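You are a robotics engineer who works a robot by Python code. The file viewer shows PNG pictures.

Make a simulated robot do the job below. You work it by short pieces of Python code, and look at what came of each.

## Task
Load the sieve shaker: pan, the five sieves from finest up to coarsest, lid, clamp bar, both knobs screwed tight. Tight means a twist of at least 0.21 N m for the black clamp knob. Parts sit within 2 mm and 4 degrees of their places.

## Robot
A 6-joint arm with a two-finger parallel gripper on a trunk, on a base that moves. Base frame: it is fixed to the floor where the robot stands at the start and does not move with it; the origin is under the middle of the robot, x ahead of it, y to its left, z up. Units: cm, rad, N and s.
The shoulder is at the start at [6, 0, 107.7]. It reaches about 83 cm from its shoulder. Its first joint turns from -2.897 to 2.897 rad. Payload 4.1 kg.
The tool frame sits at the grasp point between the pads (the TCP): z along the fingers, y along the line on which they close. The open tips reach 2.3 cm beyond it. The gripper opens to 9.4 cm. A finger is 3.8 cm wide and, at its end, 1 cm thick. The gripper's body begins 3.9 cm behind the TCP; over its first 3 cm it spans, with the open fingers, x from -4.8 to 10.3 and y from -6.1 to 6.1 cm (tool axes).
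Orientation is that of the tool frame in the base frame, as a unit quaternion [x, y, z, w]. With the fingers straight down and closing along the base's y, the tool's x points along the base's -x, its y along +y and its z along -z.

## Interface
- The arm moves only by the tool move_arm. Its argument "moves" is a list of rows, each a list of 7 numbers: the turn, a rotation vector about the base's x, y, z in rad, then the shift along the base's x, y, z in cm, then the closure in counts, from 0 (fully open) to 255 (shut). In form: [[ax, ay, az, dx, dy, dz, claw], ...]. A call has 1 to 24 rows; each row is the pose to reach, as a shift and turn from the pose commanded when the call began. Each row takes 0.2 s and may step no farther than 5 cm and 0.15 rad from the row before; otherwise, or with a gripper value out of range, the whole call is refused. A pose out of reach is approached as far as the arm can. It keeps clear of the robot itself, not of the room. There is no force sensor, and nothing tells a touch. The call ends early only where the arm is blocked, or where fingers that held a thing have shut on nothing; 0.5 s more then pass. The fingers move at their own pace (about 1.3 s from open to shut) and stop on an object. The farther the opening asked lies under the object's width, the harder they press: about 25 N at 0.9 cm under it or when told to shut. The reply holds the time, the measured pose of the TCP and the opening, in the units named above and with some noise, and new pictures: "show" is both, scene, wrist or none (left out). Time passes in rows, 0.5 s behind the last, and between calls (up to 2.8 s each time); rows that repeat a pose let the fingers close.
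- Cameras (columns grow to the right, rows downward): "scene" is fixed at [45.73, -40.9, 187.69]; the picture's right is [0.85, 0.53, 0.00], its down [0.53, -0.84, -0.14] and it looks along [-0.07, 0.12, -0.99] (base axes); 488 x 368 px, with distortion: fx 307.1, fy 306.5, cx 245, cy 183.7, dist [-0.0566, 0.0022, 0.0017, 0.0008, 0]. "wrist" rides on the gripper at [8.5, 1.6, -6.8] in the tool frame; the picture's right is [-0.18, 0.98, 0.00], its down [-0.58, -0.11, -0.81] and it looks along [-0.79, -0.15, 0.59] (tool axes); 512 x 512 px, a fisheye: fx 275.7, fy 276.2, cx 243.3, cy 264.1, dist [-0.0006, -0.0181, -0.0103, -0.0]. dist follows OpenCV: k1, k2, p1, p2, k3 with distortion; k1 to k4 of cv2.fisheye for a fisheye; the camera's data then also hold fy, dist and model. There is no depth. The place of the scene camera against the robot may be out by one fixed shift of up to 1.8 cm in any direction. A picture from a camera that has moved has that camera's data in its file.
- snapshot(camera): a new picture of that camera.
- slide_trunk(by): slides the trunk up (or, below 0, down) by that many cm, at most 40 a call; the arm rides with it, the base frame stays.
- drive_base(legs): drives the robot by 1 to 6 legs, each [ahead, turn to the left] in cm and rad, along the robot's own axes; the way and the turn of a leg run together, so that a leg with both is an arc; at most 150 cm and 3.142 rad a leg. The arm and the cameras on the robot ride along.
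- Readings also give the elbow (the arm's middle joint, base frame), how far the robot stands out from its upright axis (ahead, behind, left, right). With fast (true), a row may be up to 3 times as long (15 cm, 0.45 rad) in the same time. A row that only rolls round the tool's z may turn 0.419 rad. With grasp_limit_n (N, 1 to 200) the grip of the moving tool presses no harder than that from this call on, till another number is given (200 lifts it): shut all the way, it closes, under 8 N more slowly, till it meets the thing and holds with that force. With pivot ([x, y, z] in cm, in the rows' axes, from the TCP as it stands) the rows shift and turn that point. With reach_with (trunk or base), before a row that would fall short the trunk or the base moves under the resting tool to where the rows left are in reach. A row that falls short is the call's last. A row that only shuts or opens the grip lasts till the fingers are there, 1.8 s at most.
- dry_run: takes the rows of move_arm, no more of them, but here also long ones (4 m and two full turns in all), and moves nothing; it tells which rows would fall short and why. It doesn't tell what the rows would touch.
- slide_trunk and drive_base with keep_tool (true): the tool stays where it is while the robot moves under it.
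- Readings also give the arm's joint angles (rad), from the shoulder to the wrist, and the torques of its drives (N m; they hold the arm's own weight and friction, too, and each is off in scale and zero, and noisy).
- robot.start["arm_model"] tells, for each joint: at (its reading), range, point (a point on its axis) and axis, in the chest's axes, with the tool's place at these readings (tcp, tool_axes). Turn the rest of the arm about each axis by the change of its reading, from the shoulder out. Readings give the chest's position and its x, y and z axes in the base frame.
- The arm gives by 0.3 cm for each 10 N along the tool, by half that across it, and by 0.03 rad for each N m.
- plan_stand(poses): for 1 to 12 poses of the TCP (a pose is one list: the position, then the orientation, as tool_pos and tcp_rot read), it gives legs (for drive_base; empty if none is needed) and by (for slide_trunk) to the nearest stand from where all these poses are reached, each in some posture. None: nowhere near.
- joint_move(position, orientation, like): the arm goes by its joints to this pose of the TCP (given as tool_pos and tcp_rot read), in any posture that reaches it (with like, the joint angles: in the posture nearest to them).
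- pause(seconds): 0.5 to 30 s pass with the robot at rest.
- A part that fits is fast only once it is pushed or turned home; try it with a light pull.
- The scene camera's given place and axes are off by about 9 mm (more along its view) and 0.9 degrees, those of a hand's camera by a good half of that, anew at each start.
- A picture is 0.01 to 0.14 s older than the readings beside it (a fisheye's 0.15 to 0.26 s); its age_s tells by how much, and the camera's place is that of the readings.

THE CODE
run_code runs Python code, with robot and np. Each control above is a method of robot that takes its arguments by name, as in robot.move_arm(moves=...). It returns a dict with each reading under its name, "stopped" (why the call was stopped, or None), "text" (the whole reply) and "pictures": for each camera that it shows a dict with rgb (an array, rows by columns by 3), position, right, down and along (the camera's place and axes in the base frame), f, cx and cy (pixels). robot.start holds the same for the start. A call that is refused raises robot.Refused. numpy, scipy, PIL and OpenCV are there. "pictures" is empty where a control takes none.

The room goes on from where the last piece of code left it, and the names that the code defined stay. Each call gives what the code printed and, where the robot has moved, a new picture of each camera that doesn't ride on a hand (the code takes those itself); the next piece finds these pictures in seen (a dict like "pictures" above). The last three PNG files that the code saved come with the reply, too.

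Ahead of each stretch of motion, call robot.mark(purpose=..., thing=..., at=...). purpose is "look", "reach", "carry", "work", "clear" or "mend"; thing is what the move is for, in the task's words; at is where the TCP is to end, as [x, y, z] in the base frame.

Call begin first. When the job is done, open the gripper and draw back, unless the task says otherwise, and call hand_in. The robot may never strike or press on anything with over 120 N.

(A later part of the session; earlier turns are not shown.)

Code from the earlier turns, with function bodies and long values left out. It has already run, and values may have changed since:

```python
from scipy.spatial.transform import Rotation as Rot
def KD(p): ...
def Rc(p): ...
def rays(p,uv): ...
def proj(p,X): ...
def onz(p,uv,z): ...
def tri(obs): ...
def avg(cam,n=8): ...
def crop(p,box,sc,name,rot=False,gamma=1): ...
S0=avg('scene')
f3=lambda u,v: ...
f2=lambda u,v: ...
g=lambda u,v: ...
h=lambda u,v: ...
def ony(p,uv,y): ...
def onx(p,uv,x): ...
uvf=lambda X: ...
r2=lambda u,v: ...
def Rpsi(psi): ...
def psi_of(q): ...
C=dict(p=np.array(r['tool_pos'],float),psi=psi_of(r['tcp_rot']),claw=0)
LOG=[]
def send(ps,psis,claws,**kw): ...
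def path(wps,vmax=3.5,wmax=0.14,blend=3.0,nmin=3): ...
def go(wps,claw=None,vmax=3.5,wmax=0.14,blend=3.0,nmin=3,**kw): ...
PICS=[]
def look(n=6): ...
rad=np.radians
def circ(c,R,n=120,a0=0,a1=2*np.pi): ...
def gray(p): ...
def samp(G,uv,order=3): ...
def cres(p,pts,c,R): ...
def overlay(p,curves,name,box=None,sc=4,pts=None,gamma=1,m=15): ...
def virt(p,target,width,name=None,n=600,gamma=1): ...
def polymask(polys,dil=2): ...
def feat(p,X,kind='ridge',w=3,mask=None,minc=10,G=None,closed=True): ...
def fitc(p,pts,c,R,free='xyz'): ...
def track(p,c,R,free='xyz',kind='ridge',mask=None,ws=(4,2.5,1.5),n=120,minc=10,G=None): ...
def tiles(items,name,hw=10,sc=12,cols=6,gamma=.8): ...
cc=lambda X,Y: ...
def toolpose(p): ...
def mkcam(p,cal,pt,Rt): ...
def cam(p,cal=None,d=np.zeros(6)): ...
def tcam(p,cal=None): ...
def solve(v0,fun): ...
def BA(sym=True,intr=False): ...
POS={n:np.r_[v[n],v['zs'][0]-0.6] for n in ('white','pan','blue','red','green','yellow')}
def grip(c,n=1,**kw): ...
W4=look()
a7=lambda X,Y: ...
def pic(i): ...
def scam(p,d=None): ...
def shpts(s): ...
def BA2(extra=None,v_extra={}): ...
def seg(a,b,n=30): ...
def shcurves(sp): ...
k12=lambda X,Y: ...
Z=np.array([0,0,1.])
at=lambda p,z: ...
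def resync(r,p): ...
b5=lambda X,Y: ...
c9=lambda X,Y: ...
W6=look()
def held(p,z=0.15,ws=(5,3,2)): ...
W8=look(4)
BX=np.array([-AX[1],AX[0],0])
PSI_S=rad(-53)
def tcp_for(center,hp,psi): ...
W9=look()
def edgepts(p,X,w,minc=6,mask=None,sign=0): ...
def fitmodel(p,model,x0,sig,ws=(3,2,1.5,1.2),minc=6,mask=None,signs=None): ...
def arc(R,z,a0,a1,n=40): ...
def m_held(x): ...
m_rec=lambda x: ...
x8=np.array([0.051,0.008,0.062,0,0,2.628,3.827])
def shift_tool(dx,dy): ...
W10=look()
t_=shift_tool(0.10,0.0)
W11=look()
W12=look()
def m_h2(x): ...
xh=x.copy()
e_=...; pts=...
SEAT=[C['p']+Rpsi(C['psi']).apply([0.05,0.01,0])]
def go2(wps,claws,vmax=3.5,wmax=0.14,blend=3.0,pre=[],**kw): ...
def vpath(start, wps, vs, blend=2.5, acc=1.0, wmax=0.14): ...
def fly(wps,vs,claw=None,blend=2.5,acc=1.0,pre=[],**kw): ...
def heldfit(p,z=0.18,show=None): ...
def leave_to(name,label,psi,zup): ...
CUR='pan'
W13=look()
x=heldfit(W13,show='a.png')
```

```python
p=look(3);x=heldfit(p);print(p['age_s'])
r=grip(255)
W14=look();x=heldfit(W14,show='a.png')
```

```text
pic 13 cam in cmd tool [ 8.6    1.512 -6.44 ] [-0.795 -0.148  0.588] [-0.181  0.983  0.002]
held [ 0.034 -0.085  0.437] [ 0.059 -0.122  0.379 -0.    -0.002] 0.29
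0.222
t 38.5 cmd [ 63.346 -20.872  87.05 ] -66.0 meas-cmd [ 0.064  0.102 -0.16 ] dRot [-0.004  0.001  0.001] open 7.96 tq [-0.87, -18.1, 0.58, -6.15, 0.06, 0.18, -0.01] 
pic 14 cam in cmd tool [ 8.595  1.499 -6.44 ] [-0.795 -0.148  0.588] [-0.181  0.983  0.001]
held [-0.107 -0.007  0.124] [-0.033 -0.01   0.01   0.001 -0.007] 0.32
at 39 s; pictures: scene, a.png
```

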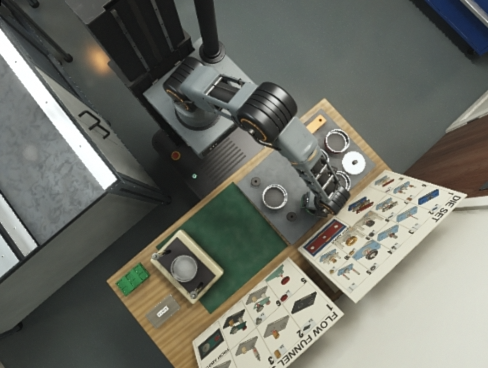

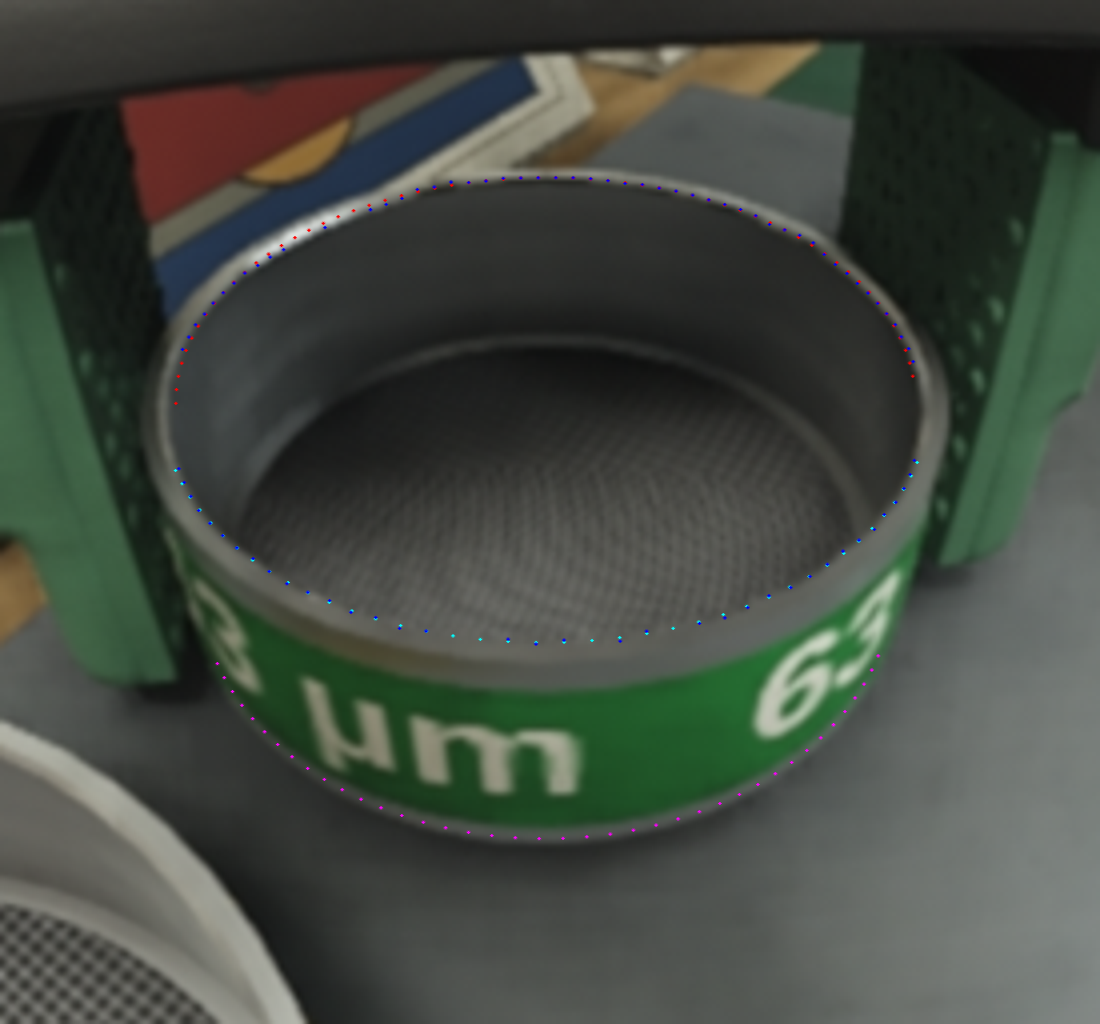

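```python
def fly(wps,vs,claw=None,blend=2.5,acc=1.0,tail=True,**kw):
    q=vpath(np.r_[C['p'],C['psi']],wps,vs,blend,acc);claw=C['claw'] if claw is None else claw
    if tail:
        prev=q[-2] if len(q)>1 else np.r_[C['p'],C['psi']]
        q=np.vstack([q[:-1],q[-1]+0.06*(prev-q[-1]),q[-1]])
    assert len(q)<=24,len(q)
    return send(q[:,:3],q[:,3],[claw(x[:3]) if callable(claw) else claw for x in q],**kw)
def carry_sieve(label,hp,zrim):
    t_=tcp_for(SEAT[-1],hp[:3],PSI_S);zc=zrim+2.6+hp[2]
    robot.mark(purpose='carry',thing=label,at=[float(x) for x in at(t_,zc)])
    return fly([(at(C['p'],94.5),C['psi']),(at(t_+13*BX,zc+2.6),PSI_S),(at(t_+2*BX,zc+2.4),PSI_S),(at(t_,zc+1.5),PSI_S)],[2.6,4.0,2.6,1.2],blend=[3,4,1.5],acc=0.9)
def lowfit(p,z,show=None):
    m=lambda x:[arc(3.827,0,-42,62,50)+x[:3],arc(4.0,0,-48,68,50)+x[:3],arc(4.0,2.628,-45,65,50)+x[:3]]
    x,pts,e_=fitmodel(tcam(p),m,[0,0,z],[1,1,.08],ws=(2,1.5,1.2),minc=3);print('lower rim in tool',x,e_,len(pts))
    if show: overlay(tcam(p),m(x),show,(130,85,360,325),5,pts=pts,gamma=.7)
    return x
HX=x.copy();ZR=90.97
r=carry_sieve('63 µm sieve',HX,ZR)
p=look();hx=heldfit(p,HX[2]);lx=lowfit(p,C['p'][2]-ZR,'a.png')
```

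```text
t 43.2 cmd [ 37.519 -60.533  95.08 ] -53.0 meas-cmd [ 0.091 -0.057 -0.28 ] dRot [-0.003 -0.001 -0.001] open 7.95 tq [-0.92, -19.3, 0.4, -6.71, -0.01, 0.03, -0.02] 
pic 15 cam in cmd tool [ 8.624  1.604 -6.7  ] [-0.793 -0.149  0.591] [-0.183  0.983  0.001]
held [-0.137 -0.017  0.107] [-0.078 -0.007  0.038  0.002 -0.012] 0.29
lower rim in tool [-0.073  0.062  4.135] 0.44 64
at 43 s; pictures: scene, a.png
```

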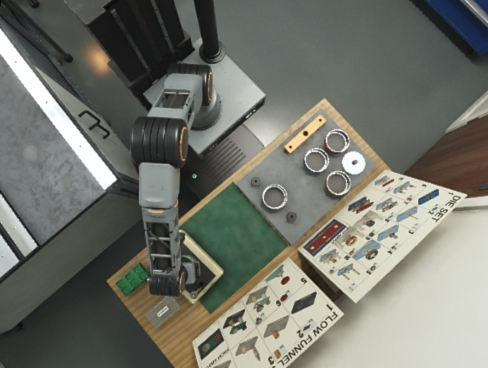

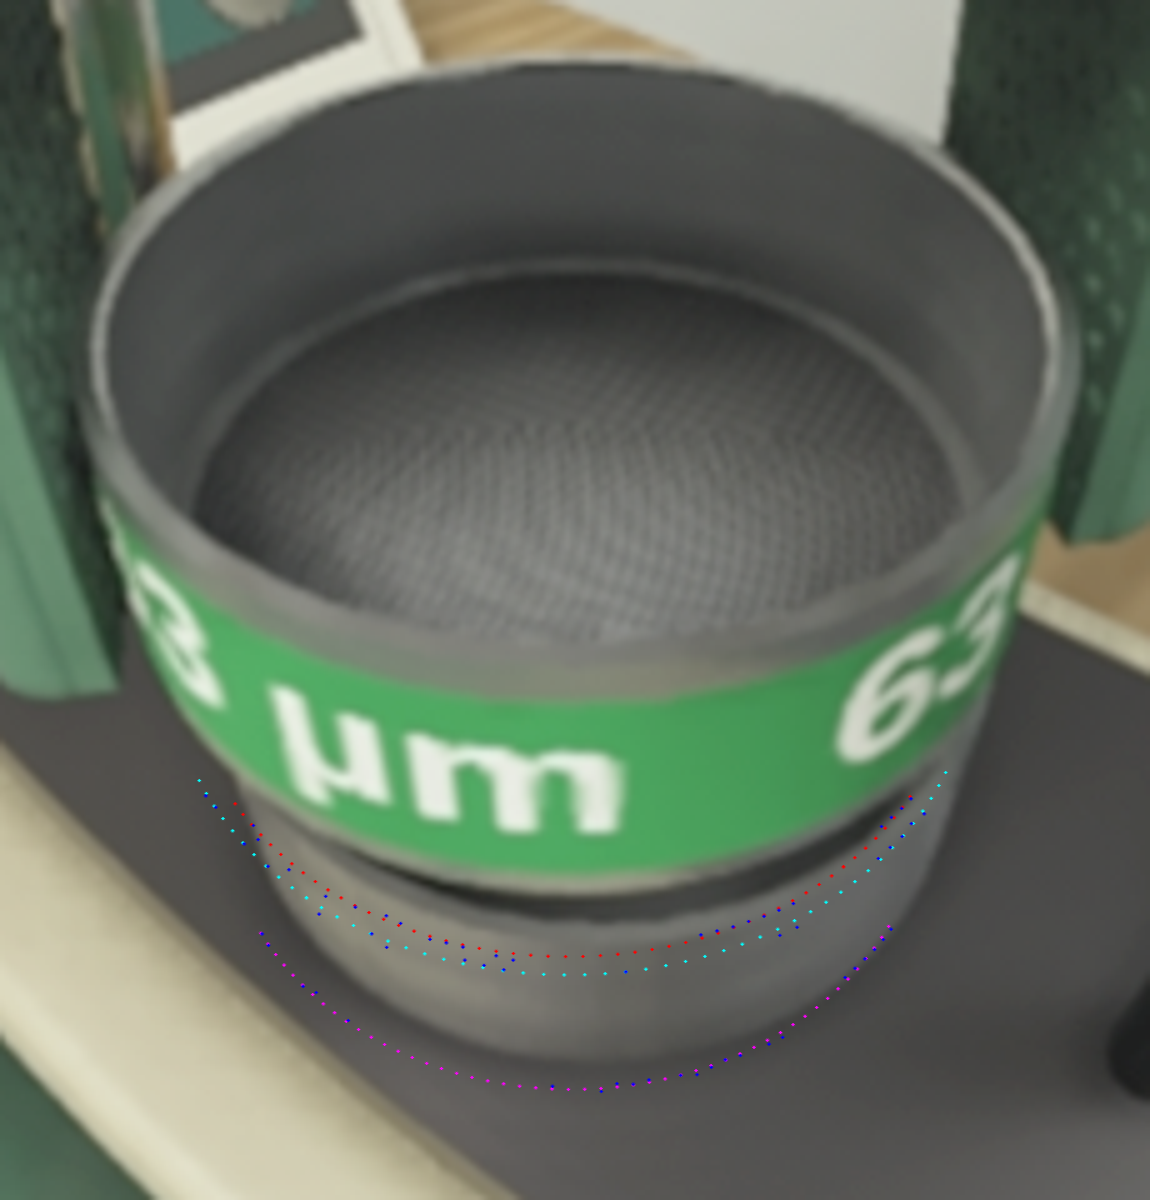

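```python
def settle(n=6):
    r=robot.pause(seconds=0.5);LOG.append((dict(C),{k:v for k,v in r.items() if k!='pictures'}))
    print('t',r['t'],'meas-cmd',np.array(r['tool_pos'])-C['p'],'open',r['opening'],'tq',r['joint torques'])
    return look(n)
p=settle();hx=heldfit(p,HX[2]);lx=lowfit(p,C['p'][2]-ZR-0.1,'a.png')
```

```text
t 43.7 meas-cmd [ 0.101 -0.027 -0.25 ] open 7.95 tq [-0.75, -18.95, 0.59, -6.87, 0.05, 0.11, -0.02]
pic 16 cam in cmd tool [ 8.65   1.636 -6.72 ] [-0.793 -0.149  0.591] [-0.184  0.983  0.002]
held [-0.117  0.06   0.013] [-0.063 -0.009  0.028  0.001 -0.011] 0.31
lower rim in tool [0.08  0.024 3.862] 0.33 85
at 44 s; pictures: scene, a.png
```

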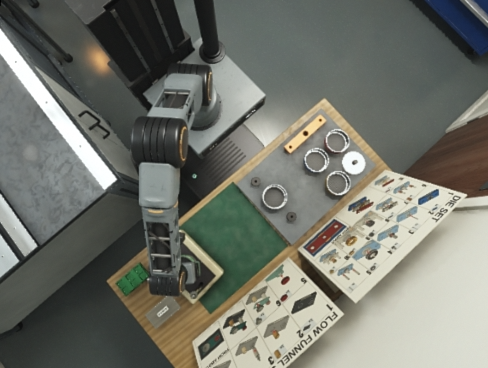

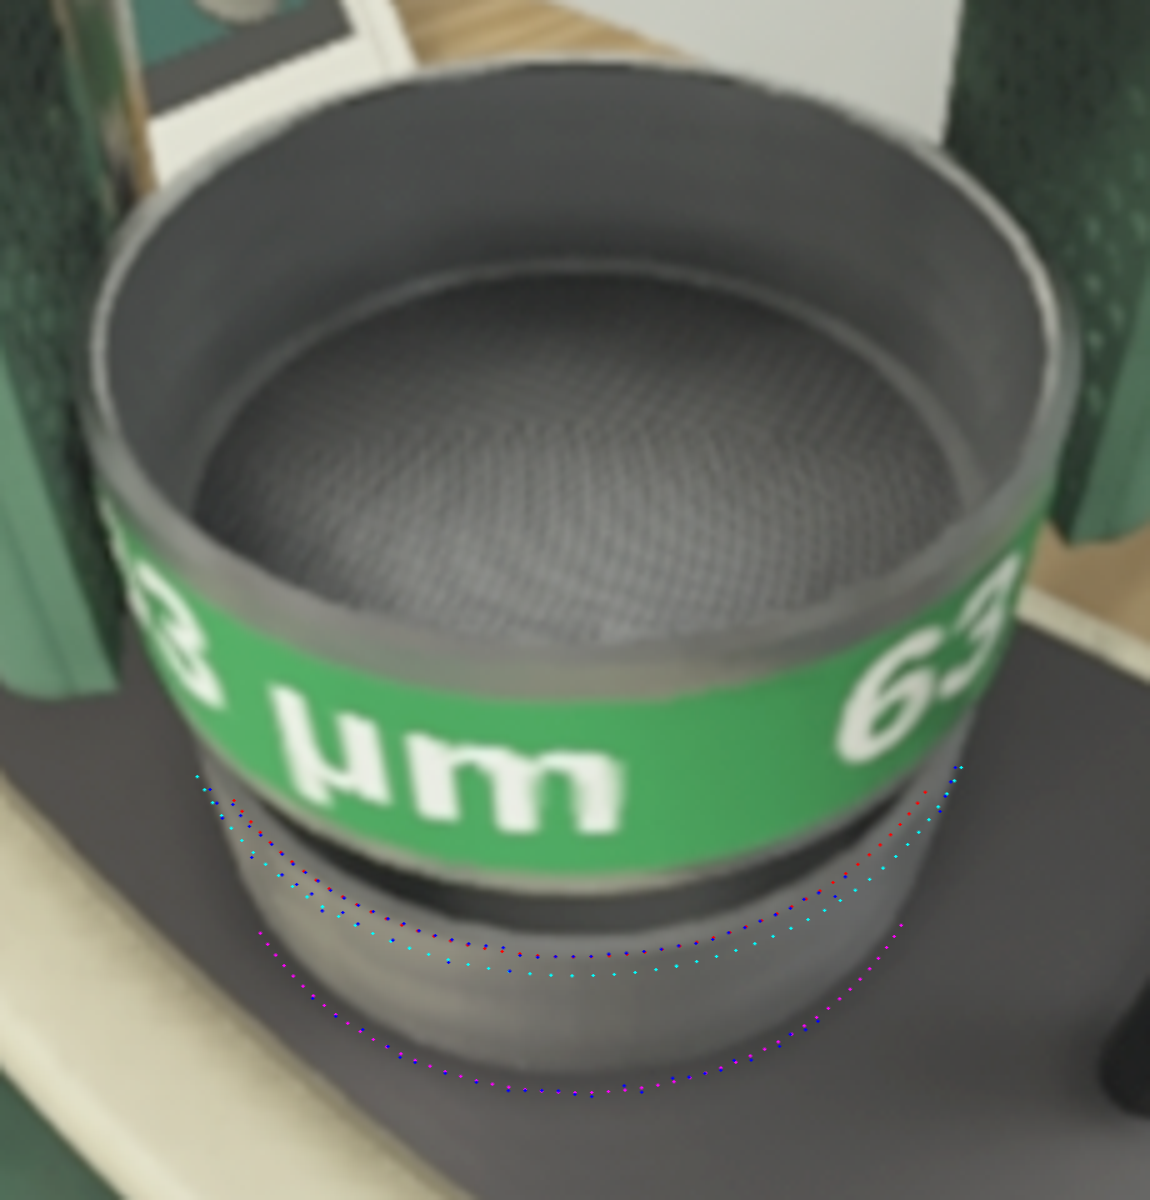

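```python
def lowfit(p,z,show=None):
    m1=lambda x:[arc(3.827,0,-38,58,50)+x[:3]]
    x,pts,e_=fitmodel(tcam(p),m1,[-0.08,0,z],[1,1,.05],ws=(3.5,2,1.2),minc=3)
    m=lambda x:[arc(3.827,0,-38,58,50)+x[:3],arc(4.0,0,-48,68,50)+x[:3],arc(4.0,2.6,-55,75,50)+x[:3]]
    x2,pts,e2=fitmodel(tcam(p),m,x,[1,1,.1],ws=(1.5,1.2),minc=3);print('lower rim in tool',x,e_,x2,e2,len(pts))
    if show: overlay(tcam(p),m(x2),show,(130,85,360,325),5,pts=pts,gamma=.7)
    return x2
for z in (3.7,3.9,4.1): lx=lowfit(p,z,'a.png' if z==3.9 else None)
lx=lowfit(p,3.9)
xb,pts,e_=fitmodel(tcam(p),m_h2,hx,[1,1,1,.03,.03]+[.001]*4,ws=(1.5,1.2),minc=3);print(xb,e_)
```

```text
lower rim in tool [-0.084 -0.028  3.79 ] 0.21 [-0.129 -0.035  3.896] 0.2 140
lower rim in tool [-0.155 -0.041  3.94 ] 0.11 [-0.134 -0.036  3.909] 0.2 140
lower rim in tool [-0.222 -0.056  4.082] 0.11 [-0.139 -0.038  3.921] 0.19 140
lower rim in tool [-0.155 -0.041  3.94 ] 0.11 [-0.134 -0.036  3.909] 0.2 140
[ 0.032 -0.006 -0.042 -0.005 -0.002  2.628  3.827  3.685 -0.013] 0.34
at 44 s; pictures: a.png
```

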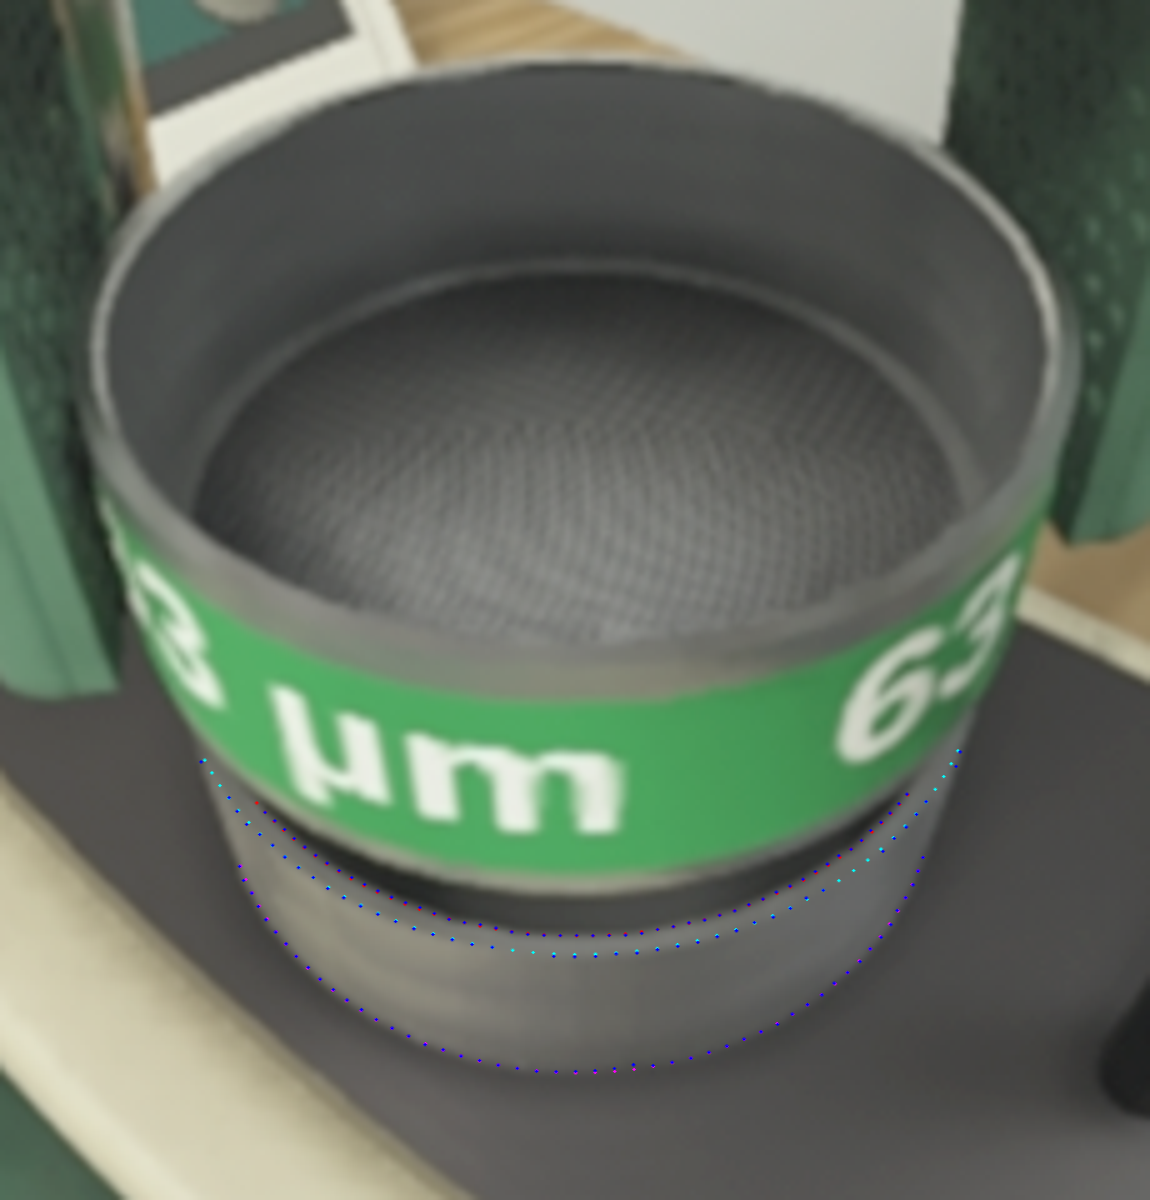

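```python
def seat_it(dx,dy,drop,press=0.38):
    t_=shift_tool(dx,dy);z0=C['p'][2]
    r=fly([(at(t_,z0-0.45),PSI_S),(at(t_,z0-drop-press),PSI_S)],[0.4,0.35],blend=.2,acc=.3)
    p=settle();x=heldfit(p,0.0,'a.png');return p,x
p,x=seat_it(-0.10,-0.03,1.28)
```

```text
t 45.2 cmd [ 37.555 -60.631  93.42 ] -53.0 meas-cmd [ 0.075 -0.029  0.02 ] dRot [-0.004 -0.    -0.001] open 7.95 tq [-0.98, -16.42, 0.21, -5.55, 0.07, -0.09, -0.06] 
t 45.7 meas-cmd [ 0.075 -0.029  0.02 ] open 7.95 tq [-0.8, -16.63, 0.52, -5.5, 0.1, -0.2, -0.08]
pic 17 cam in cmd tool [ 8.58   1.475 -6.96 ] [-0.794 -0.153  0.588] [-0.188  0.982  0.002]
held [-0.103  0.074  0.004] [-0.052  0.     0.014  0.    -0.009] 0.31
at 46 s; pictures: scene, a.png
```

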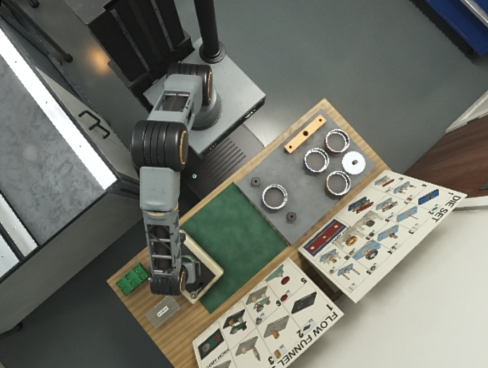

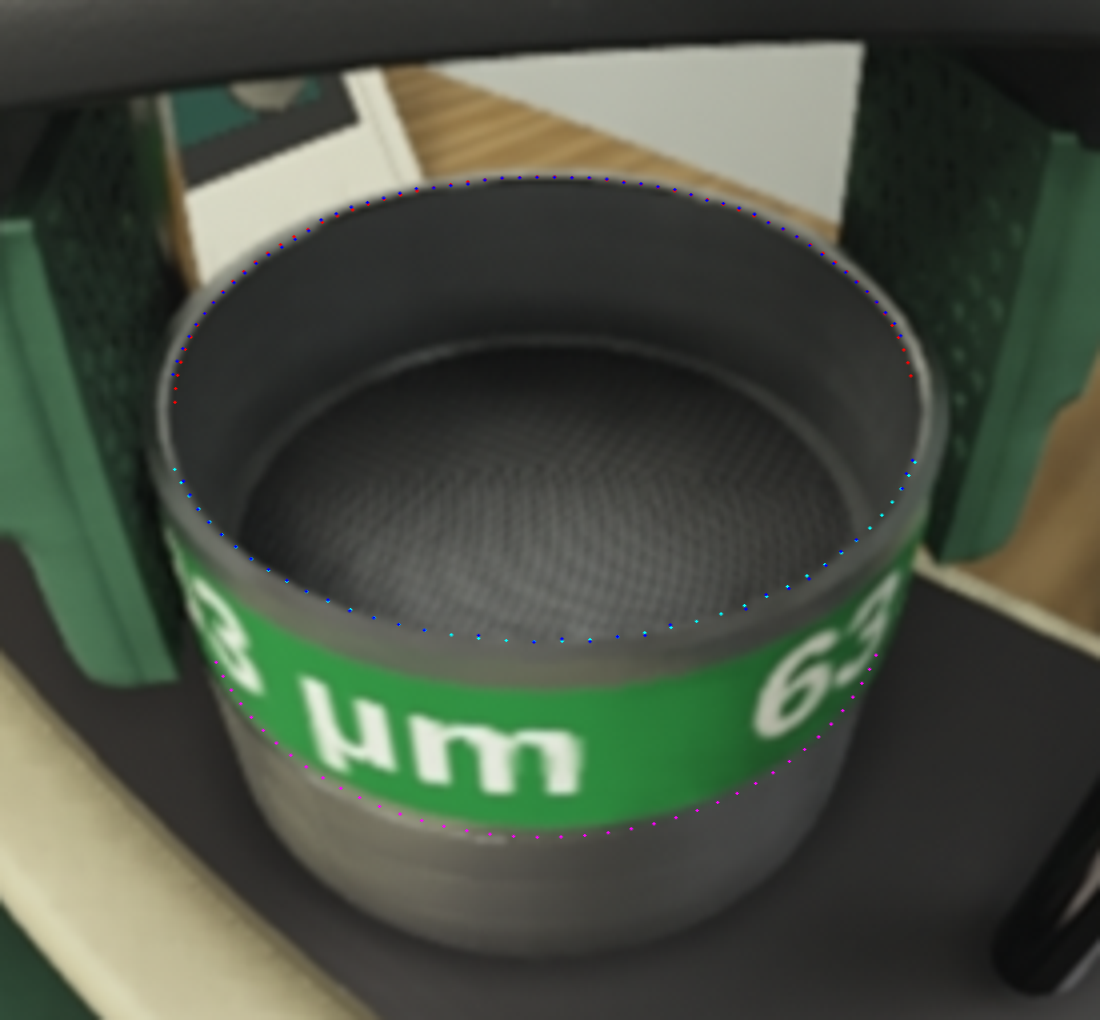

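```python
def stackfit(p,n):
    m=lambda x:[arc(4.0,0,-50,70,50)+[x[0],x[1],x[2]]]
    x,pts,e_=fitmodel(tcam(p),m,[0,0,2.6*n],[.02,.3,1],ws=(3,2,1.2),minc=2);print('pan foot in tool',x,e_,len(pts));return x
a_=stackfit(p,2)
r=fly([(C['p']-0.25*Z,PSI_S)],[0.3],acc=.3,tail=False)
p=settle();b_=stackfit(p,2);x=heldfit(p,0)
for n in ('red','blue','yellow'): print(n,POS[n])
print('lid',onz(scam(S0),g(951,503),84.8),'bar',onz(scam(S0),[g(391,376),g(436,428),g(733,161),g(687,114)],85.7))
```

```text
pan foot in tool [0.018 0.064 5.196] 0.11 49
t 46.3 cmd [ 37.555 -60.631  93.17 ] -53.0 meas-cmd [ 0.075 -0.029  0.27 ] dRot [-0.004 -0.    -0.001] open 7.95 tq [-0.5, -12.56, 0.42, -4.56, 0.02, -0.28, -0.08] 
t 46.8 meas-cmd [ 0.075 -0.029  0.27 ] open 7.95 tq [-0.65, -13.14, 0.74, -4.49, 0.01, -0.22, -0.08]
pic 18 cam in cmd tool [ 8.588  1.482 -7.2  ] [-0.794 -0.153  0.588] [-0.188  0.982  0.002]
pan foot in tool [0.025 0.065 5.178] 0.11 50
held [-0.115  0.063  0.014] [-0.057 -0.007  0.023 -0.    -0.011] 0.25
red [58.894  1.323 86.803]
blue [56.068 -8.328 86.803]
yellow [ 66.186 -11.238  86.803]
lid [[67.931 -1.741 84.8  ]] bar [[ 44.365  -9.859  85.7  ]
 [ 47.164 -10.834  85.7  ]
 [ 52.285   6.379  85.7  ]
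 [ 49.514   7.201  85.7  ]]
at 47 s; pictures: scene
```

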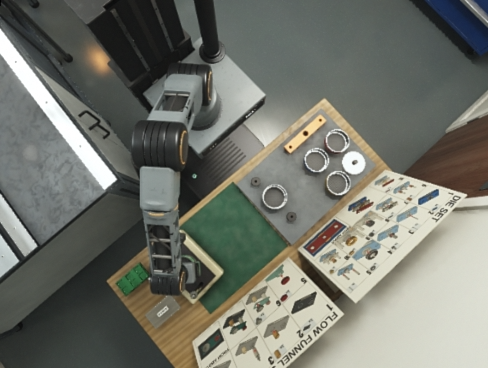

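```python
def release(thing,c=14,up=4.3,out=9):
    p0=C['p'].copy();e=p0+up*Z+out*BX
    robot.mark(purpose='clear',thing=thing,at=[float(x) for x in e])
    q=vpath(np.r_[p0,C['psi']],[(p0+up*Z,C['psi'])],[2.0],acc=1.2)
    return send([p0]+list(q[:,:3]),[C['psi']]*(len(q)+1),[c]*(len(q)+1))
def reach_sieve(name,label,psi):
    p0=C['p'].copy();tg=at(POS[name]+[-0.06,0.0,0],87.12)
    robot.mark(purpose='reach',thing=label,at=[float(x) for x in tg])
    return fly([(p0+10*BX+.3*Z,PSI_S),(at(tg,94.5),psi),(tg,psi)],[3.6,4.9,2.2],claw=lambda p:14 if (p-p0)@BX<7 else 0,blend=[3,3.0],acc=1.1,tail=False)
SEAT.append(C['p']+Rpsi(C['psi']).apply([0.02,0,0]))
r=release('63 µm sieve')
r=reach_sieve('red','125 µm sieve',rad(-62))
p=look();x=heldfit(p,0.4,show='a.png')
```

```text
t 48.7 cmd [ 37.555 -60.631  97.47 ] -53.0 meas-cmd [-0.025 -0.059 -0.   ] dRot [-0.006 -0.004 -0.002] open 8.84 tq [-0.59, -17.3, 0.45, -6.88, 0.07, 0.11, -0.09] 
t 53.4 cmd [58.834  1.323 87.12 ] -62.0 meas-cmd [-0.024  0.167 -0.11 ] dRot [-0.004 -0.002  0.004] open 9.38 tq [-0.68, -17.93, 0.47, -5.41, 0.09, -0.01, -0.06] 
pic 19 cam in cmd tool [ 8.589  1.583 -6.76 ] [-0.796 -0.147  0.587] [-0.183  0.983 -0.001]
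held [-0.115  0.004  0.446] [-0.069 -0.024  0.399  0.007 -0.002] 0.22
at 53 s; pictures: scene, a.png
```

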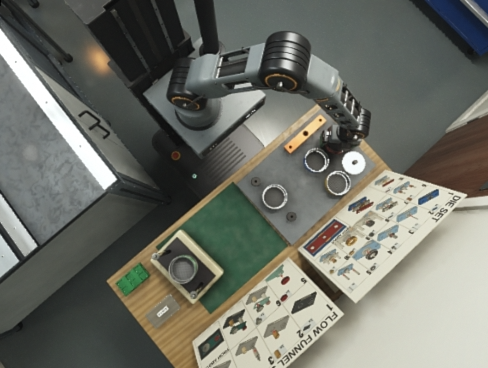

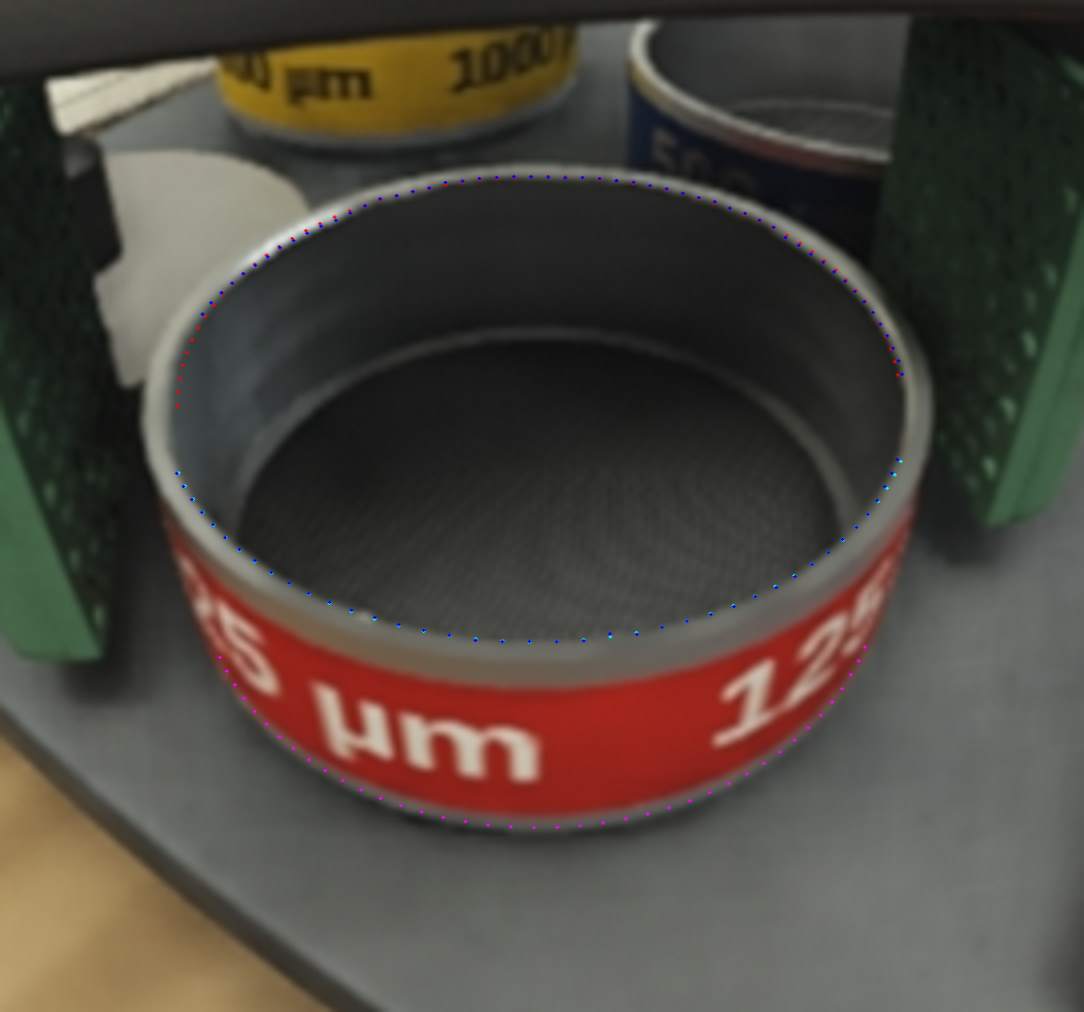

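```python
def m_sv(x):
    Rm=Rot.from_rotvec([x[3],x[4],0]);f=lambda A:Rm.apply(A)+x[:3]
    return [f(arc(3.685,-0.013,85,290,60)),f(arc(x[7],x[5],-50,70)),f(arc(x[7],x[6],-48,68)),f(arc(3.827,0,-50,70))]
xs0,pts,e_=fitmodel(tcam(PICS[17]),m_sv,[0.02,0,0.0,0,0,0.3,2.4,4.02],[.01,.01,.01,.003,.003,.3,.3,.03],ws=(3,1.5,1.2),minc=5);print(xs0,e_)
def svfit(p,x0=None,show=None):
    if x0 is None:
        c,R,pts,e_=track(tcam(p),[0,0,0.15],3.91,'xyz',ws=(6,3,2),minc=5);x0=xs0.copy();x0[:3]=c+[0.08,0,-.05]
    x,pts,e_=fitmodel(tcam(p),m_sv,x0,[1,1,1,.03,.05,.001,.001,.001],ws=(3,2,1.2),minc=4);print('sieve in hand',x[:5],e_)
    if show: overlay(tcam(p),m_sv(x),show,(120,60,370,330),4)
    return x
for i in (14,16,18): svfit(PICS[i])
def carry_sieve(label,hp,zrim):
    t_=tcp_for(SEAT[-1],hp[:3],PSI_S);zc=zrim+2.6+hp[2]
    robot.mark(purpose='carry',thing=label,at=[float(x) for x in at(t_,zc)])
    return fly([(at(C['p'],94.5),C['psi']),(at(t_+12*BX,zc+2.6),PSI_S),(at(t_+2*BX,zc+2.3),PSI_S),(at(t_,zc+1.4),PSI_S)],[2.8,4.6,2.8,1.4],blend=[3,3,1.5],acc=1.0,tail=False)
r=grip(255);p=look();HX=svfit(p)
ZR=93.6
r=carry_sieve('125 µm sieve',HX,ZR)
p=settle();hx=svfit(p,HX);lx=lowfit(p,C['p'][2]-ZR,'a.png')
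```

```text
[ 0.002 -0.002 -0.021 -0.001 -0.004  0.319  2.328  4.039] 0.28
sieve in hand [-0.007 -0.    -0.011  0.    -0.005] 0.2
sieve in hand [ 0.011 -0.01  -0.032  0.002 -0.002] 0.26
sieve in hand [ 0.004 -0.003 -0.027 -0.002 -0.004] 0.24
t 54.7 cmd [58.834  1.323 87.12 ] -62.0 meas-cmd [-0.014  0.197 -0.12 ] dRot [-0.001 -0.002  0.003] open 7.98 tq [-0.93, -17.37, 0.47, -5.98, 0.2, 0.17, -0.1] 
pic 20 cam in cmd tool [ 8.653  1.527 -6.85 ] [-0.792 -0.145  0.593] [-0.18   0.984 -0.   ]
sieve in hand [-0.035  0.001  0.218  0.001 -0.013] 0.11
t 59.9 cmd [ 37.522 -60.587  97.818] -53.0 meas-cmd [-0.042 -0.093 -0.098] dRot [ 0.003 -0.004 -0.004] open 7.98 tq [-1.13, -18.75, 0.68, -7.28, 0.0, 0.01, -0.03] 
t 60.4 meas-cmd [-0.032 -0.063 -0.098] open 7.98 tq [-0.48, -18.66, 0.52, -7.15, 0.04, 0.11, -0.03]
pic 21 cam in cmd tool [ 8.473  1.512 -6.752] [-0.791 -0.15   0.593] [-0.189  0.982 -0.004]
sieve in hand [-0.015  0.004  0.184  0.002 -0.009] 0.23
lower rim in tool [-0.122  0.007  4.262] 0.09 [-0.182 -0.007  4.399] 0.26 127
at 60 s; pictures: scene, a.png
```

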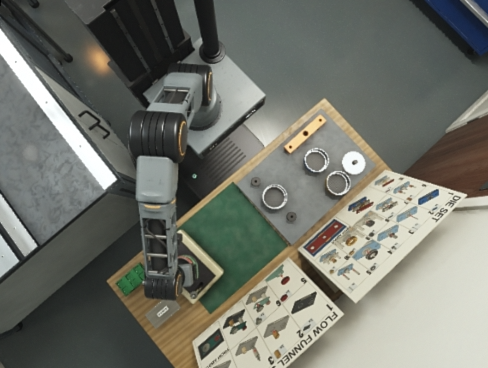

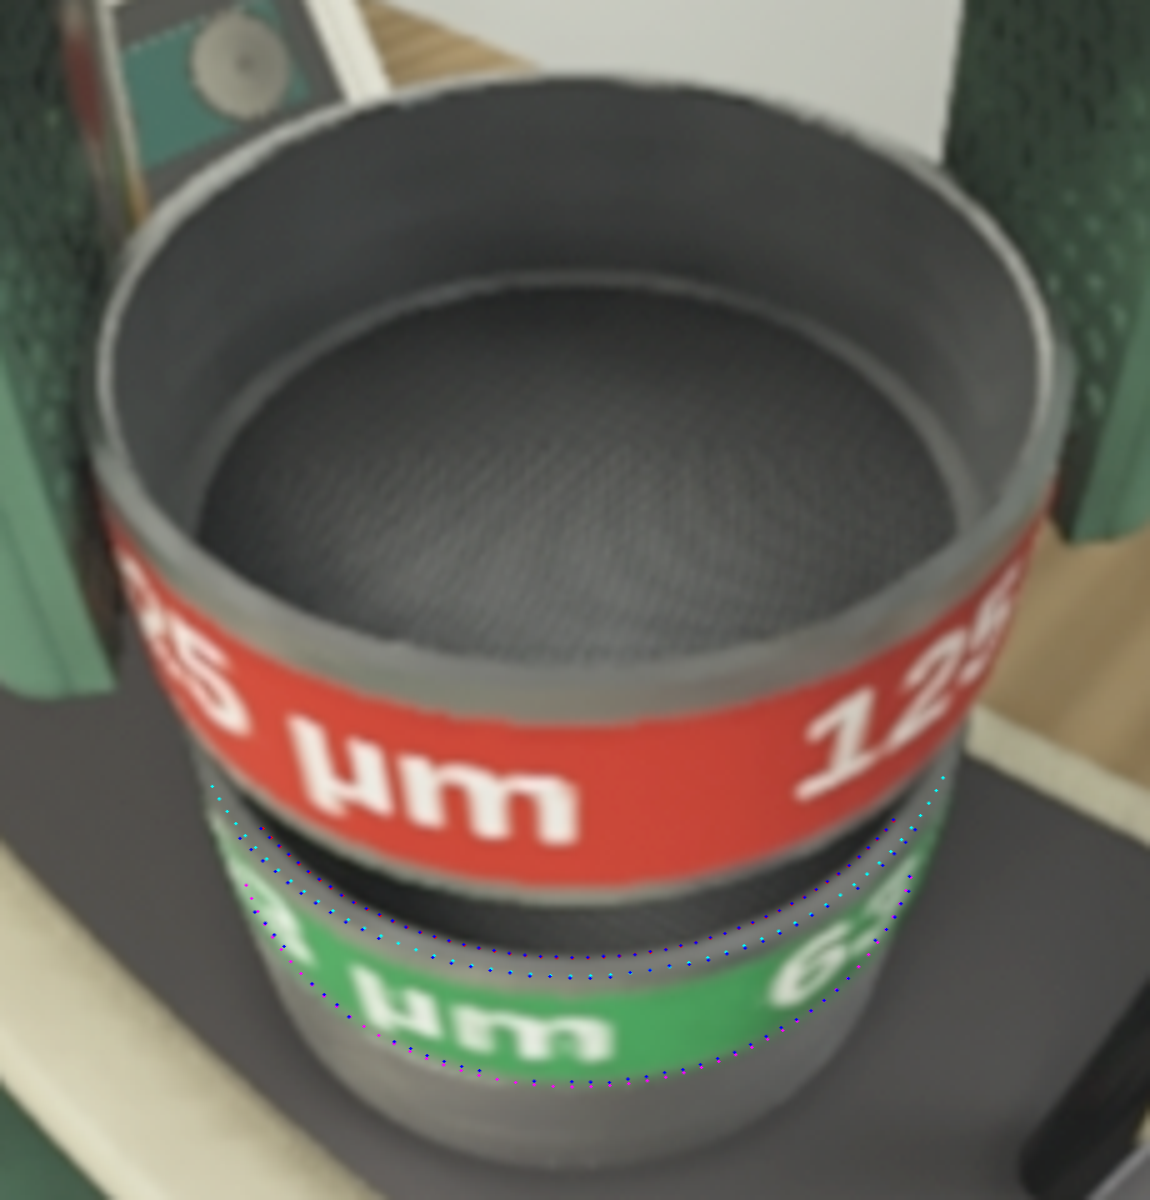

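```python
def lowfit(p,z,show=None):
    m1=lambda x:[arc(3.827,0,-38,58,50)+x[:3]]
    x,pts,e_=fitmodel(tcam(p),m1,[-0.08,0,z],[1,1,.03],ws=(3.5,2,1.2),minc=3)
    m=lambda x:[arc(3.827,0,-38,58,50)+x[:3],arc(4.039,.319,-50,70,50)+x[:3],arc(4.039,2.328,-50,70,50)+x[:3]]
    x2,pts,e2=fitmodel(tcam(p),m,x,[1,1,.05],ws=(1.5,1.2),minc=3);print('lower rim in tool',x,e_,x2,e2,len(pts))
    if show: overlay(tcam(p),m(x2),show,(130,75,360,325),4,gamma=.7)
    return x2
def seat_it(dx,dy,zend):
    t_=shift_tool(dx,dy);z0=C['p'][2]
    r=fly([(at(t_,z0-0.45),PSI_S),(at(t_,zend),PSI_S)],[0.4,0.35],blend=.2,acc=.3,tail=False)
    p=settle();x=svfit(p,HX,'b.png');return p,x
lx=lowfit(p,C['p'][2]-ZR)
d=np.clip(lx[:2]-hx[:2],-.12,.12)*0.7;print(d)
p,x=seat_it(*d,ZR+2.6+hx[2]-0.42);stackfit(p,3)
```

```text
lower rim in tool [-0.111  0.009  4.237] 0.09 [-0.118  0.011  4.259] 0.11 123
[-0.072  0.005]
t 62.1 cmd [ 37.569 -60.642  95.964] -53.0 meas-cmd [-0.029 -0.108  0.466] dRot [-0.001 -0.002 -0.001] open 7.98 tq [-0.86, -14.53, 0.35, -4.89, -0.02, -0.12, -0.15] 
t 62.6 meas-cmd [-0.029 -0.108  0.466] open 7.98 tq [-0.78, -13.96, 0.31, -4.69, 0.04, -0.22, -0.04]
pic 22 cam in cmd tool [ 8.602  1.499 -7.266] [-0.793 -0.148  0.591] [-0.183  0.983 -0.001]
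sieve in hand [-0.029  0.002  0.197  0.003 -0.005] 0.21
pan foot in tool [ 0.035 -0.     8.028] 0.11 50
at 63 s; pictures: scene, b.png
```

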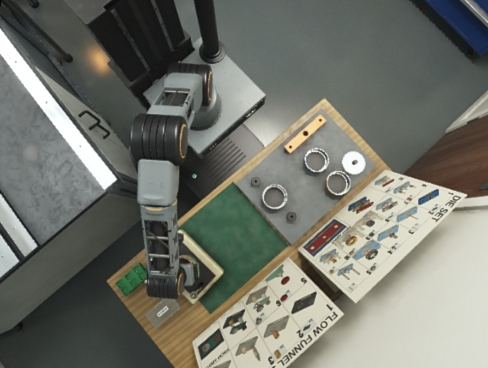

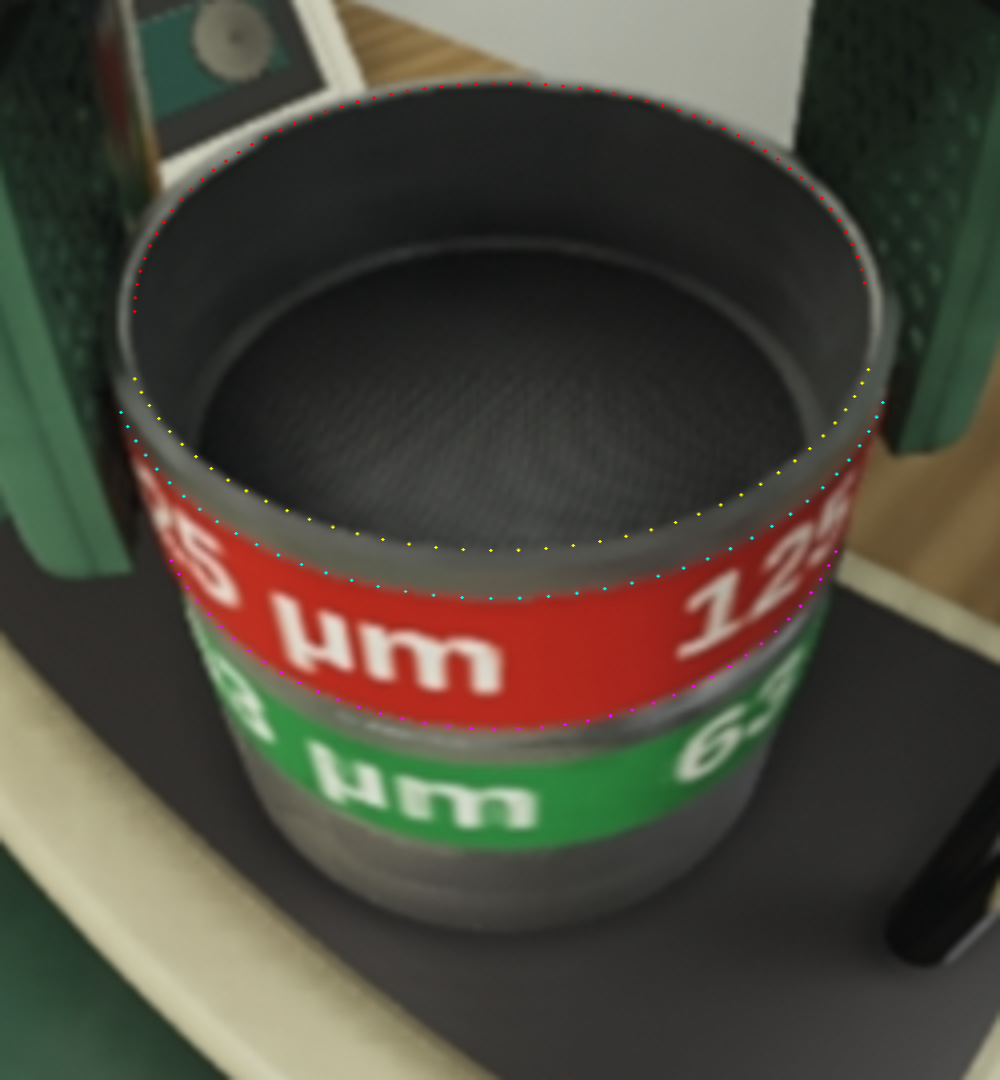

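```python
SEAT.append(C['p']+Rpsi(C['psi']).apply([x[0]+0.03,0,0]))
r=release('125 µm sieve',c=18,up=4.1)
def reach_sieve(name,label,psi):
    p0=C['p'].copy();tg=at(POS[name]+[-0.04,-0.02,0],87.08);c0=C['claw']
    robot.mark(purpose='reach',thing=label,at=[float(x) for x in tg])
    return fly([(p0+10*BX+.3*Z,PSI_S),(at(tg,94.5),psi),(tg,psi)],[3.4,4.8,2.2],claw=lambda p:c0 if (p-p0)@BX<7 else 0,blend=[2.5,3.0],acc=1.0,tail=False)
r=reach_sieve('white','250 µm sieve',PSI_S)
p=look();x=heldfit(p,0.4);crop(p,(0,0,512,512),2,'a.png',True)
```

```text
t 64.2 cmd [ 37.569 -60.642 100.064] -53.0 meas-cmd [-0.029  0.082  0.106] dRot [-0.003 -0.001  0.   ] open 8.78 tq [-0.69, -17.66, 0.36, -7.18, 0.05, 0.14, -0.09] 
t 67.9 cmd [ 50.261 -26.42   87.08 ] -53.0 meas-cmd [ 0.029 -0.04  -0.25 ] dRot [-0.003 -0.001  0.   ] open 9.37 tq [-1.28, -14.96, 0.39, -4.24, 0.09, 0.12, -0.02] 
pic 23 cam in cmd tool [ 8.482  1.456 -6.57 ] [-0.793 -0.148  0.59 ] [-0.183  0.983  0.001]
held [-0.071  0.062  0.224] [-0.038  0.036  0.194 -0.001 -0.008] 0.2
at 68 s; pictures: scene, a.png
```

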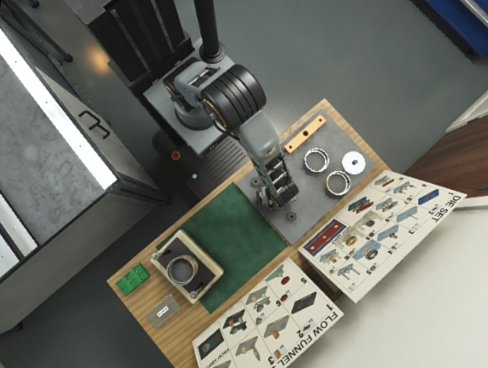

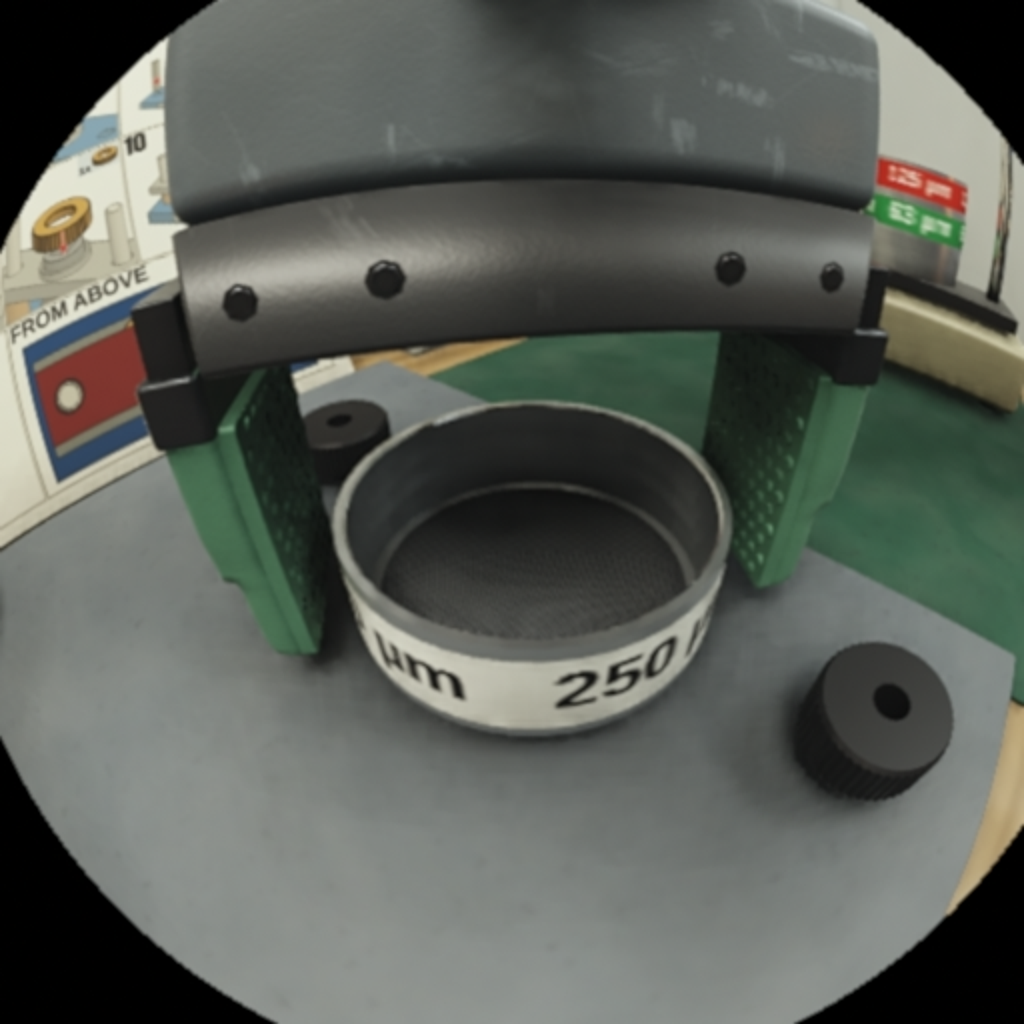

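```python
r=grip(255);p=look();HX=svfit(p);PWH=p
ZR=96.2
r=carry_sieve('250 µm sieve',HX,ZR)
p=settle();hx=svfit(p,HX);lx=lowfit(p,C['p'][2]-ZR,'a.png')
```

```text
t 69.2 cmd [ 50.261 -26.42   87.08 ] -53.0 meas-cmd [-0.111 -0.02  -0.25 ] dRot [-0.003 -0.001  0.   ] open 7.91 tq [-0.9, -14.04, 0.54, -4.55, 0.06, 0.06, -0.04] 
pic 24 cam in cmd tool [ 8.601  1.597 -6.76 ] [-0.794 -0.15   0.59 ] [-0.185  0.983  0.   ]
sieve in hand [ 0.018  0.011  0.075 -0.002  0.001] 0.23
t 73.2 cmd [ 37.57  -60.663 100.275] -53.0 meas-cmd [-0.02  -0.087 -0.205] dRot [-0.003 -0.001  0.   ] open 7.9 tq [-0.87, -18.49, 0.56, -7.09, -0.04, 0.01, -0.07] 
t 73.7 meas-cmd [-0.01  -0.067 -0.215] open 7.9 tq [-1.07, -18.39, 0.76, -7.38, 0.08, 0.17, -0.05]
pic 25 cam in cmd tool [ 8.577  1.417 -6.745] [-0.794 -0.148  0.59 ] [-0.184  0.983  0.   ]
sieve in hand [ 0.029  0.011  0.05  -0.     0.001] 0.23
lower rim in tool [-0.111  0.116  4.072] 0.1 [-0.074  0.121  4.003] 0.19 122
at 74 s; pictures: scene, a.png
```

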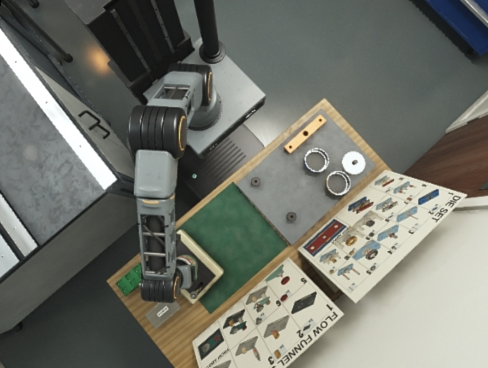

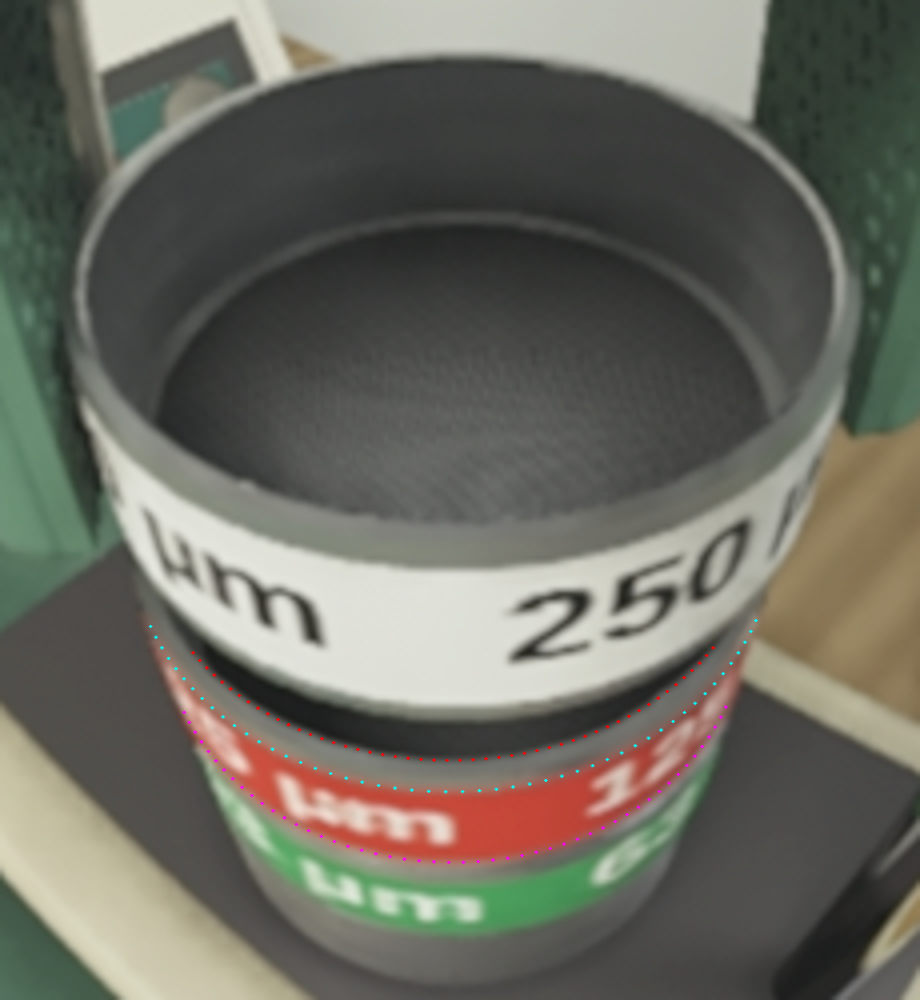

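```python
d=(lx[:2]-hx[:2])*[0.5,0.9];print(d)
p,x=seat_it(*d,ZR+2.6+hx[2]-0.42);stackfit(p,4)
```

```text
[-0.052  0.099]
t 75.4 cmd [ 37.68  -60.644  98.43 ] -53.0 meas-cmd [-0.02   0.014  0.49 ] dRot [-0.004 -0.004  0.   ] open 7.9 tq [-0.7, -11.82, 0.81, -3.96, 0.09, -0.16, -0.13] 
t 75.9 meas-cmd [-0.02   0.014  0.49 ] open 7.9 tq [-0.7, -12.4, 0.59, -4.29, 0.06, -0.12, -0.07]
pic 26 cam in cmd tool [ 8.48   1.582 -7.39 ] [-0.795 -0.148  0.589] [-0.184  0.983 -0.002]
sieve in hand [0.024 0.01  0.049 0.    0.002] 0.24
pan foot in tool [ 0.041 -0.08  10.744] 0.21 50
at 76 s; pictures: scene, b.png
```

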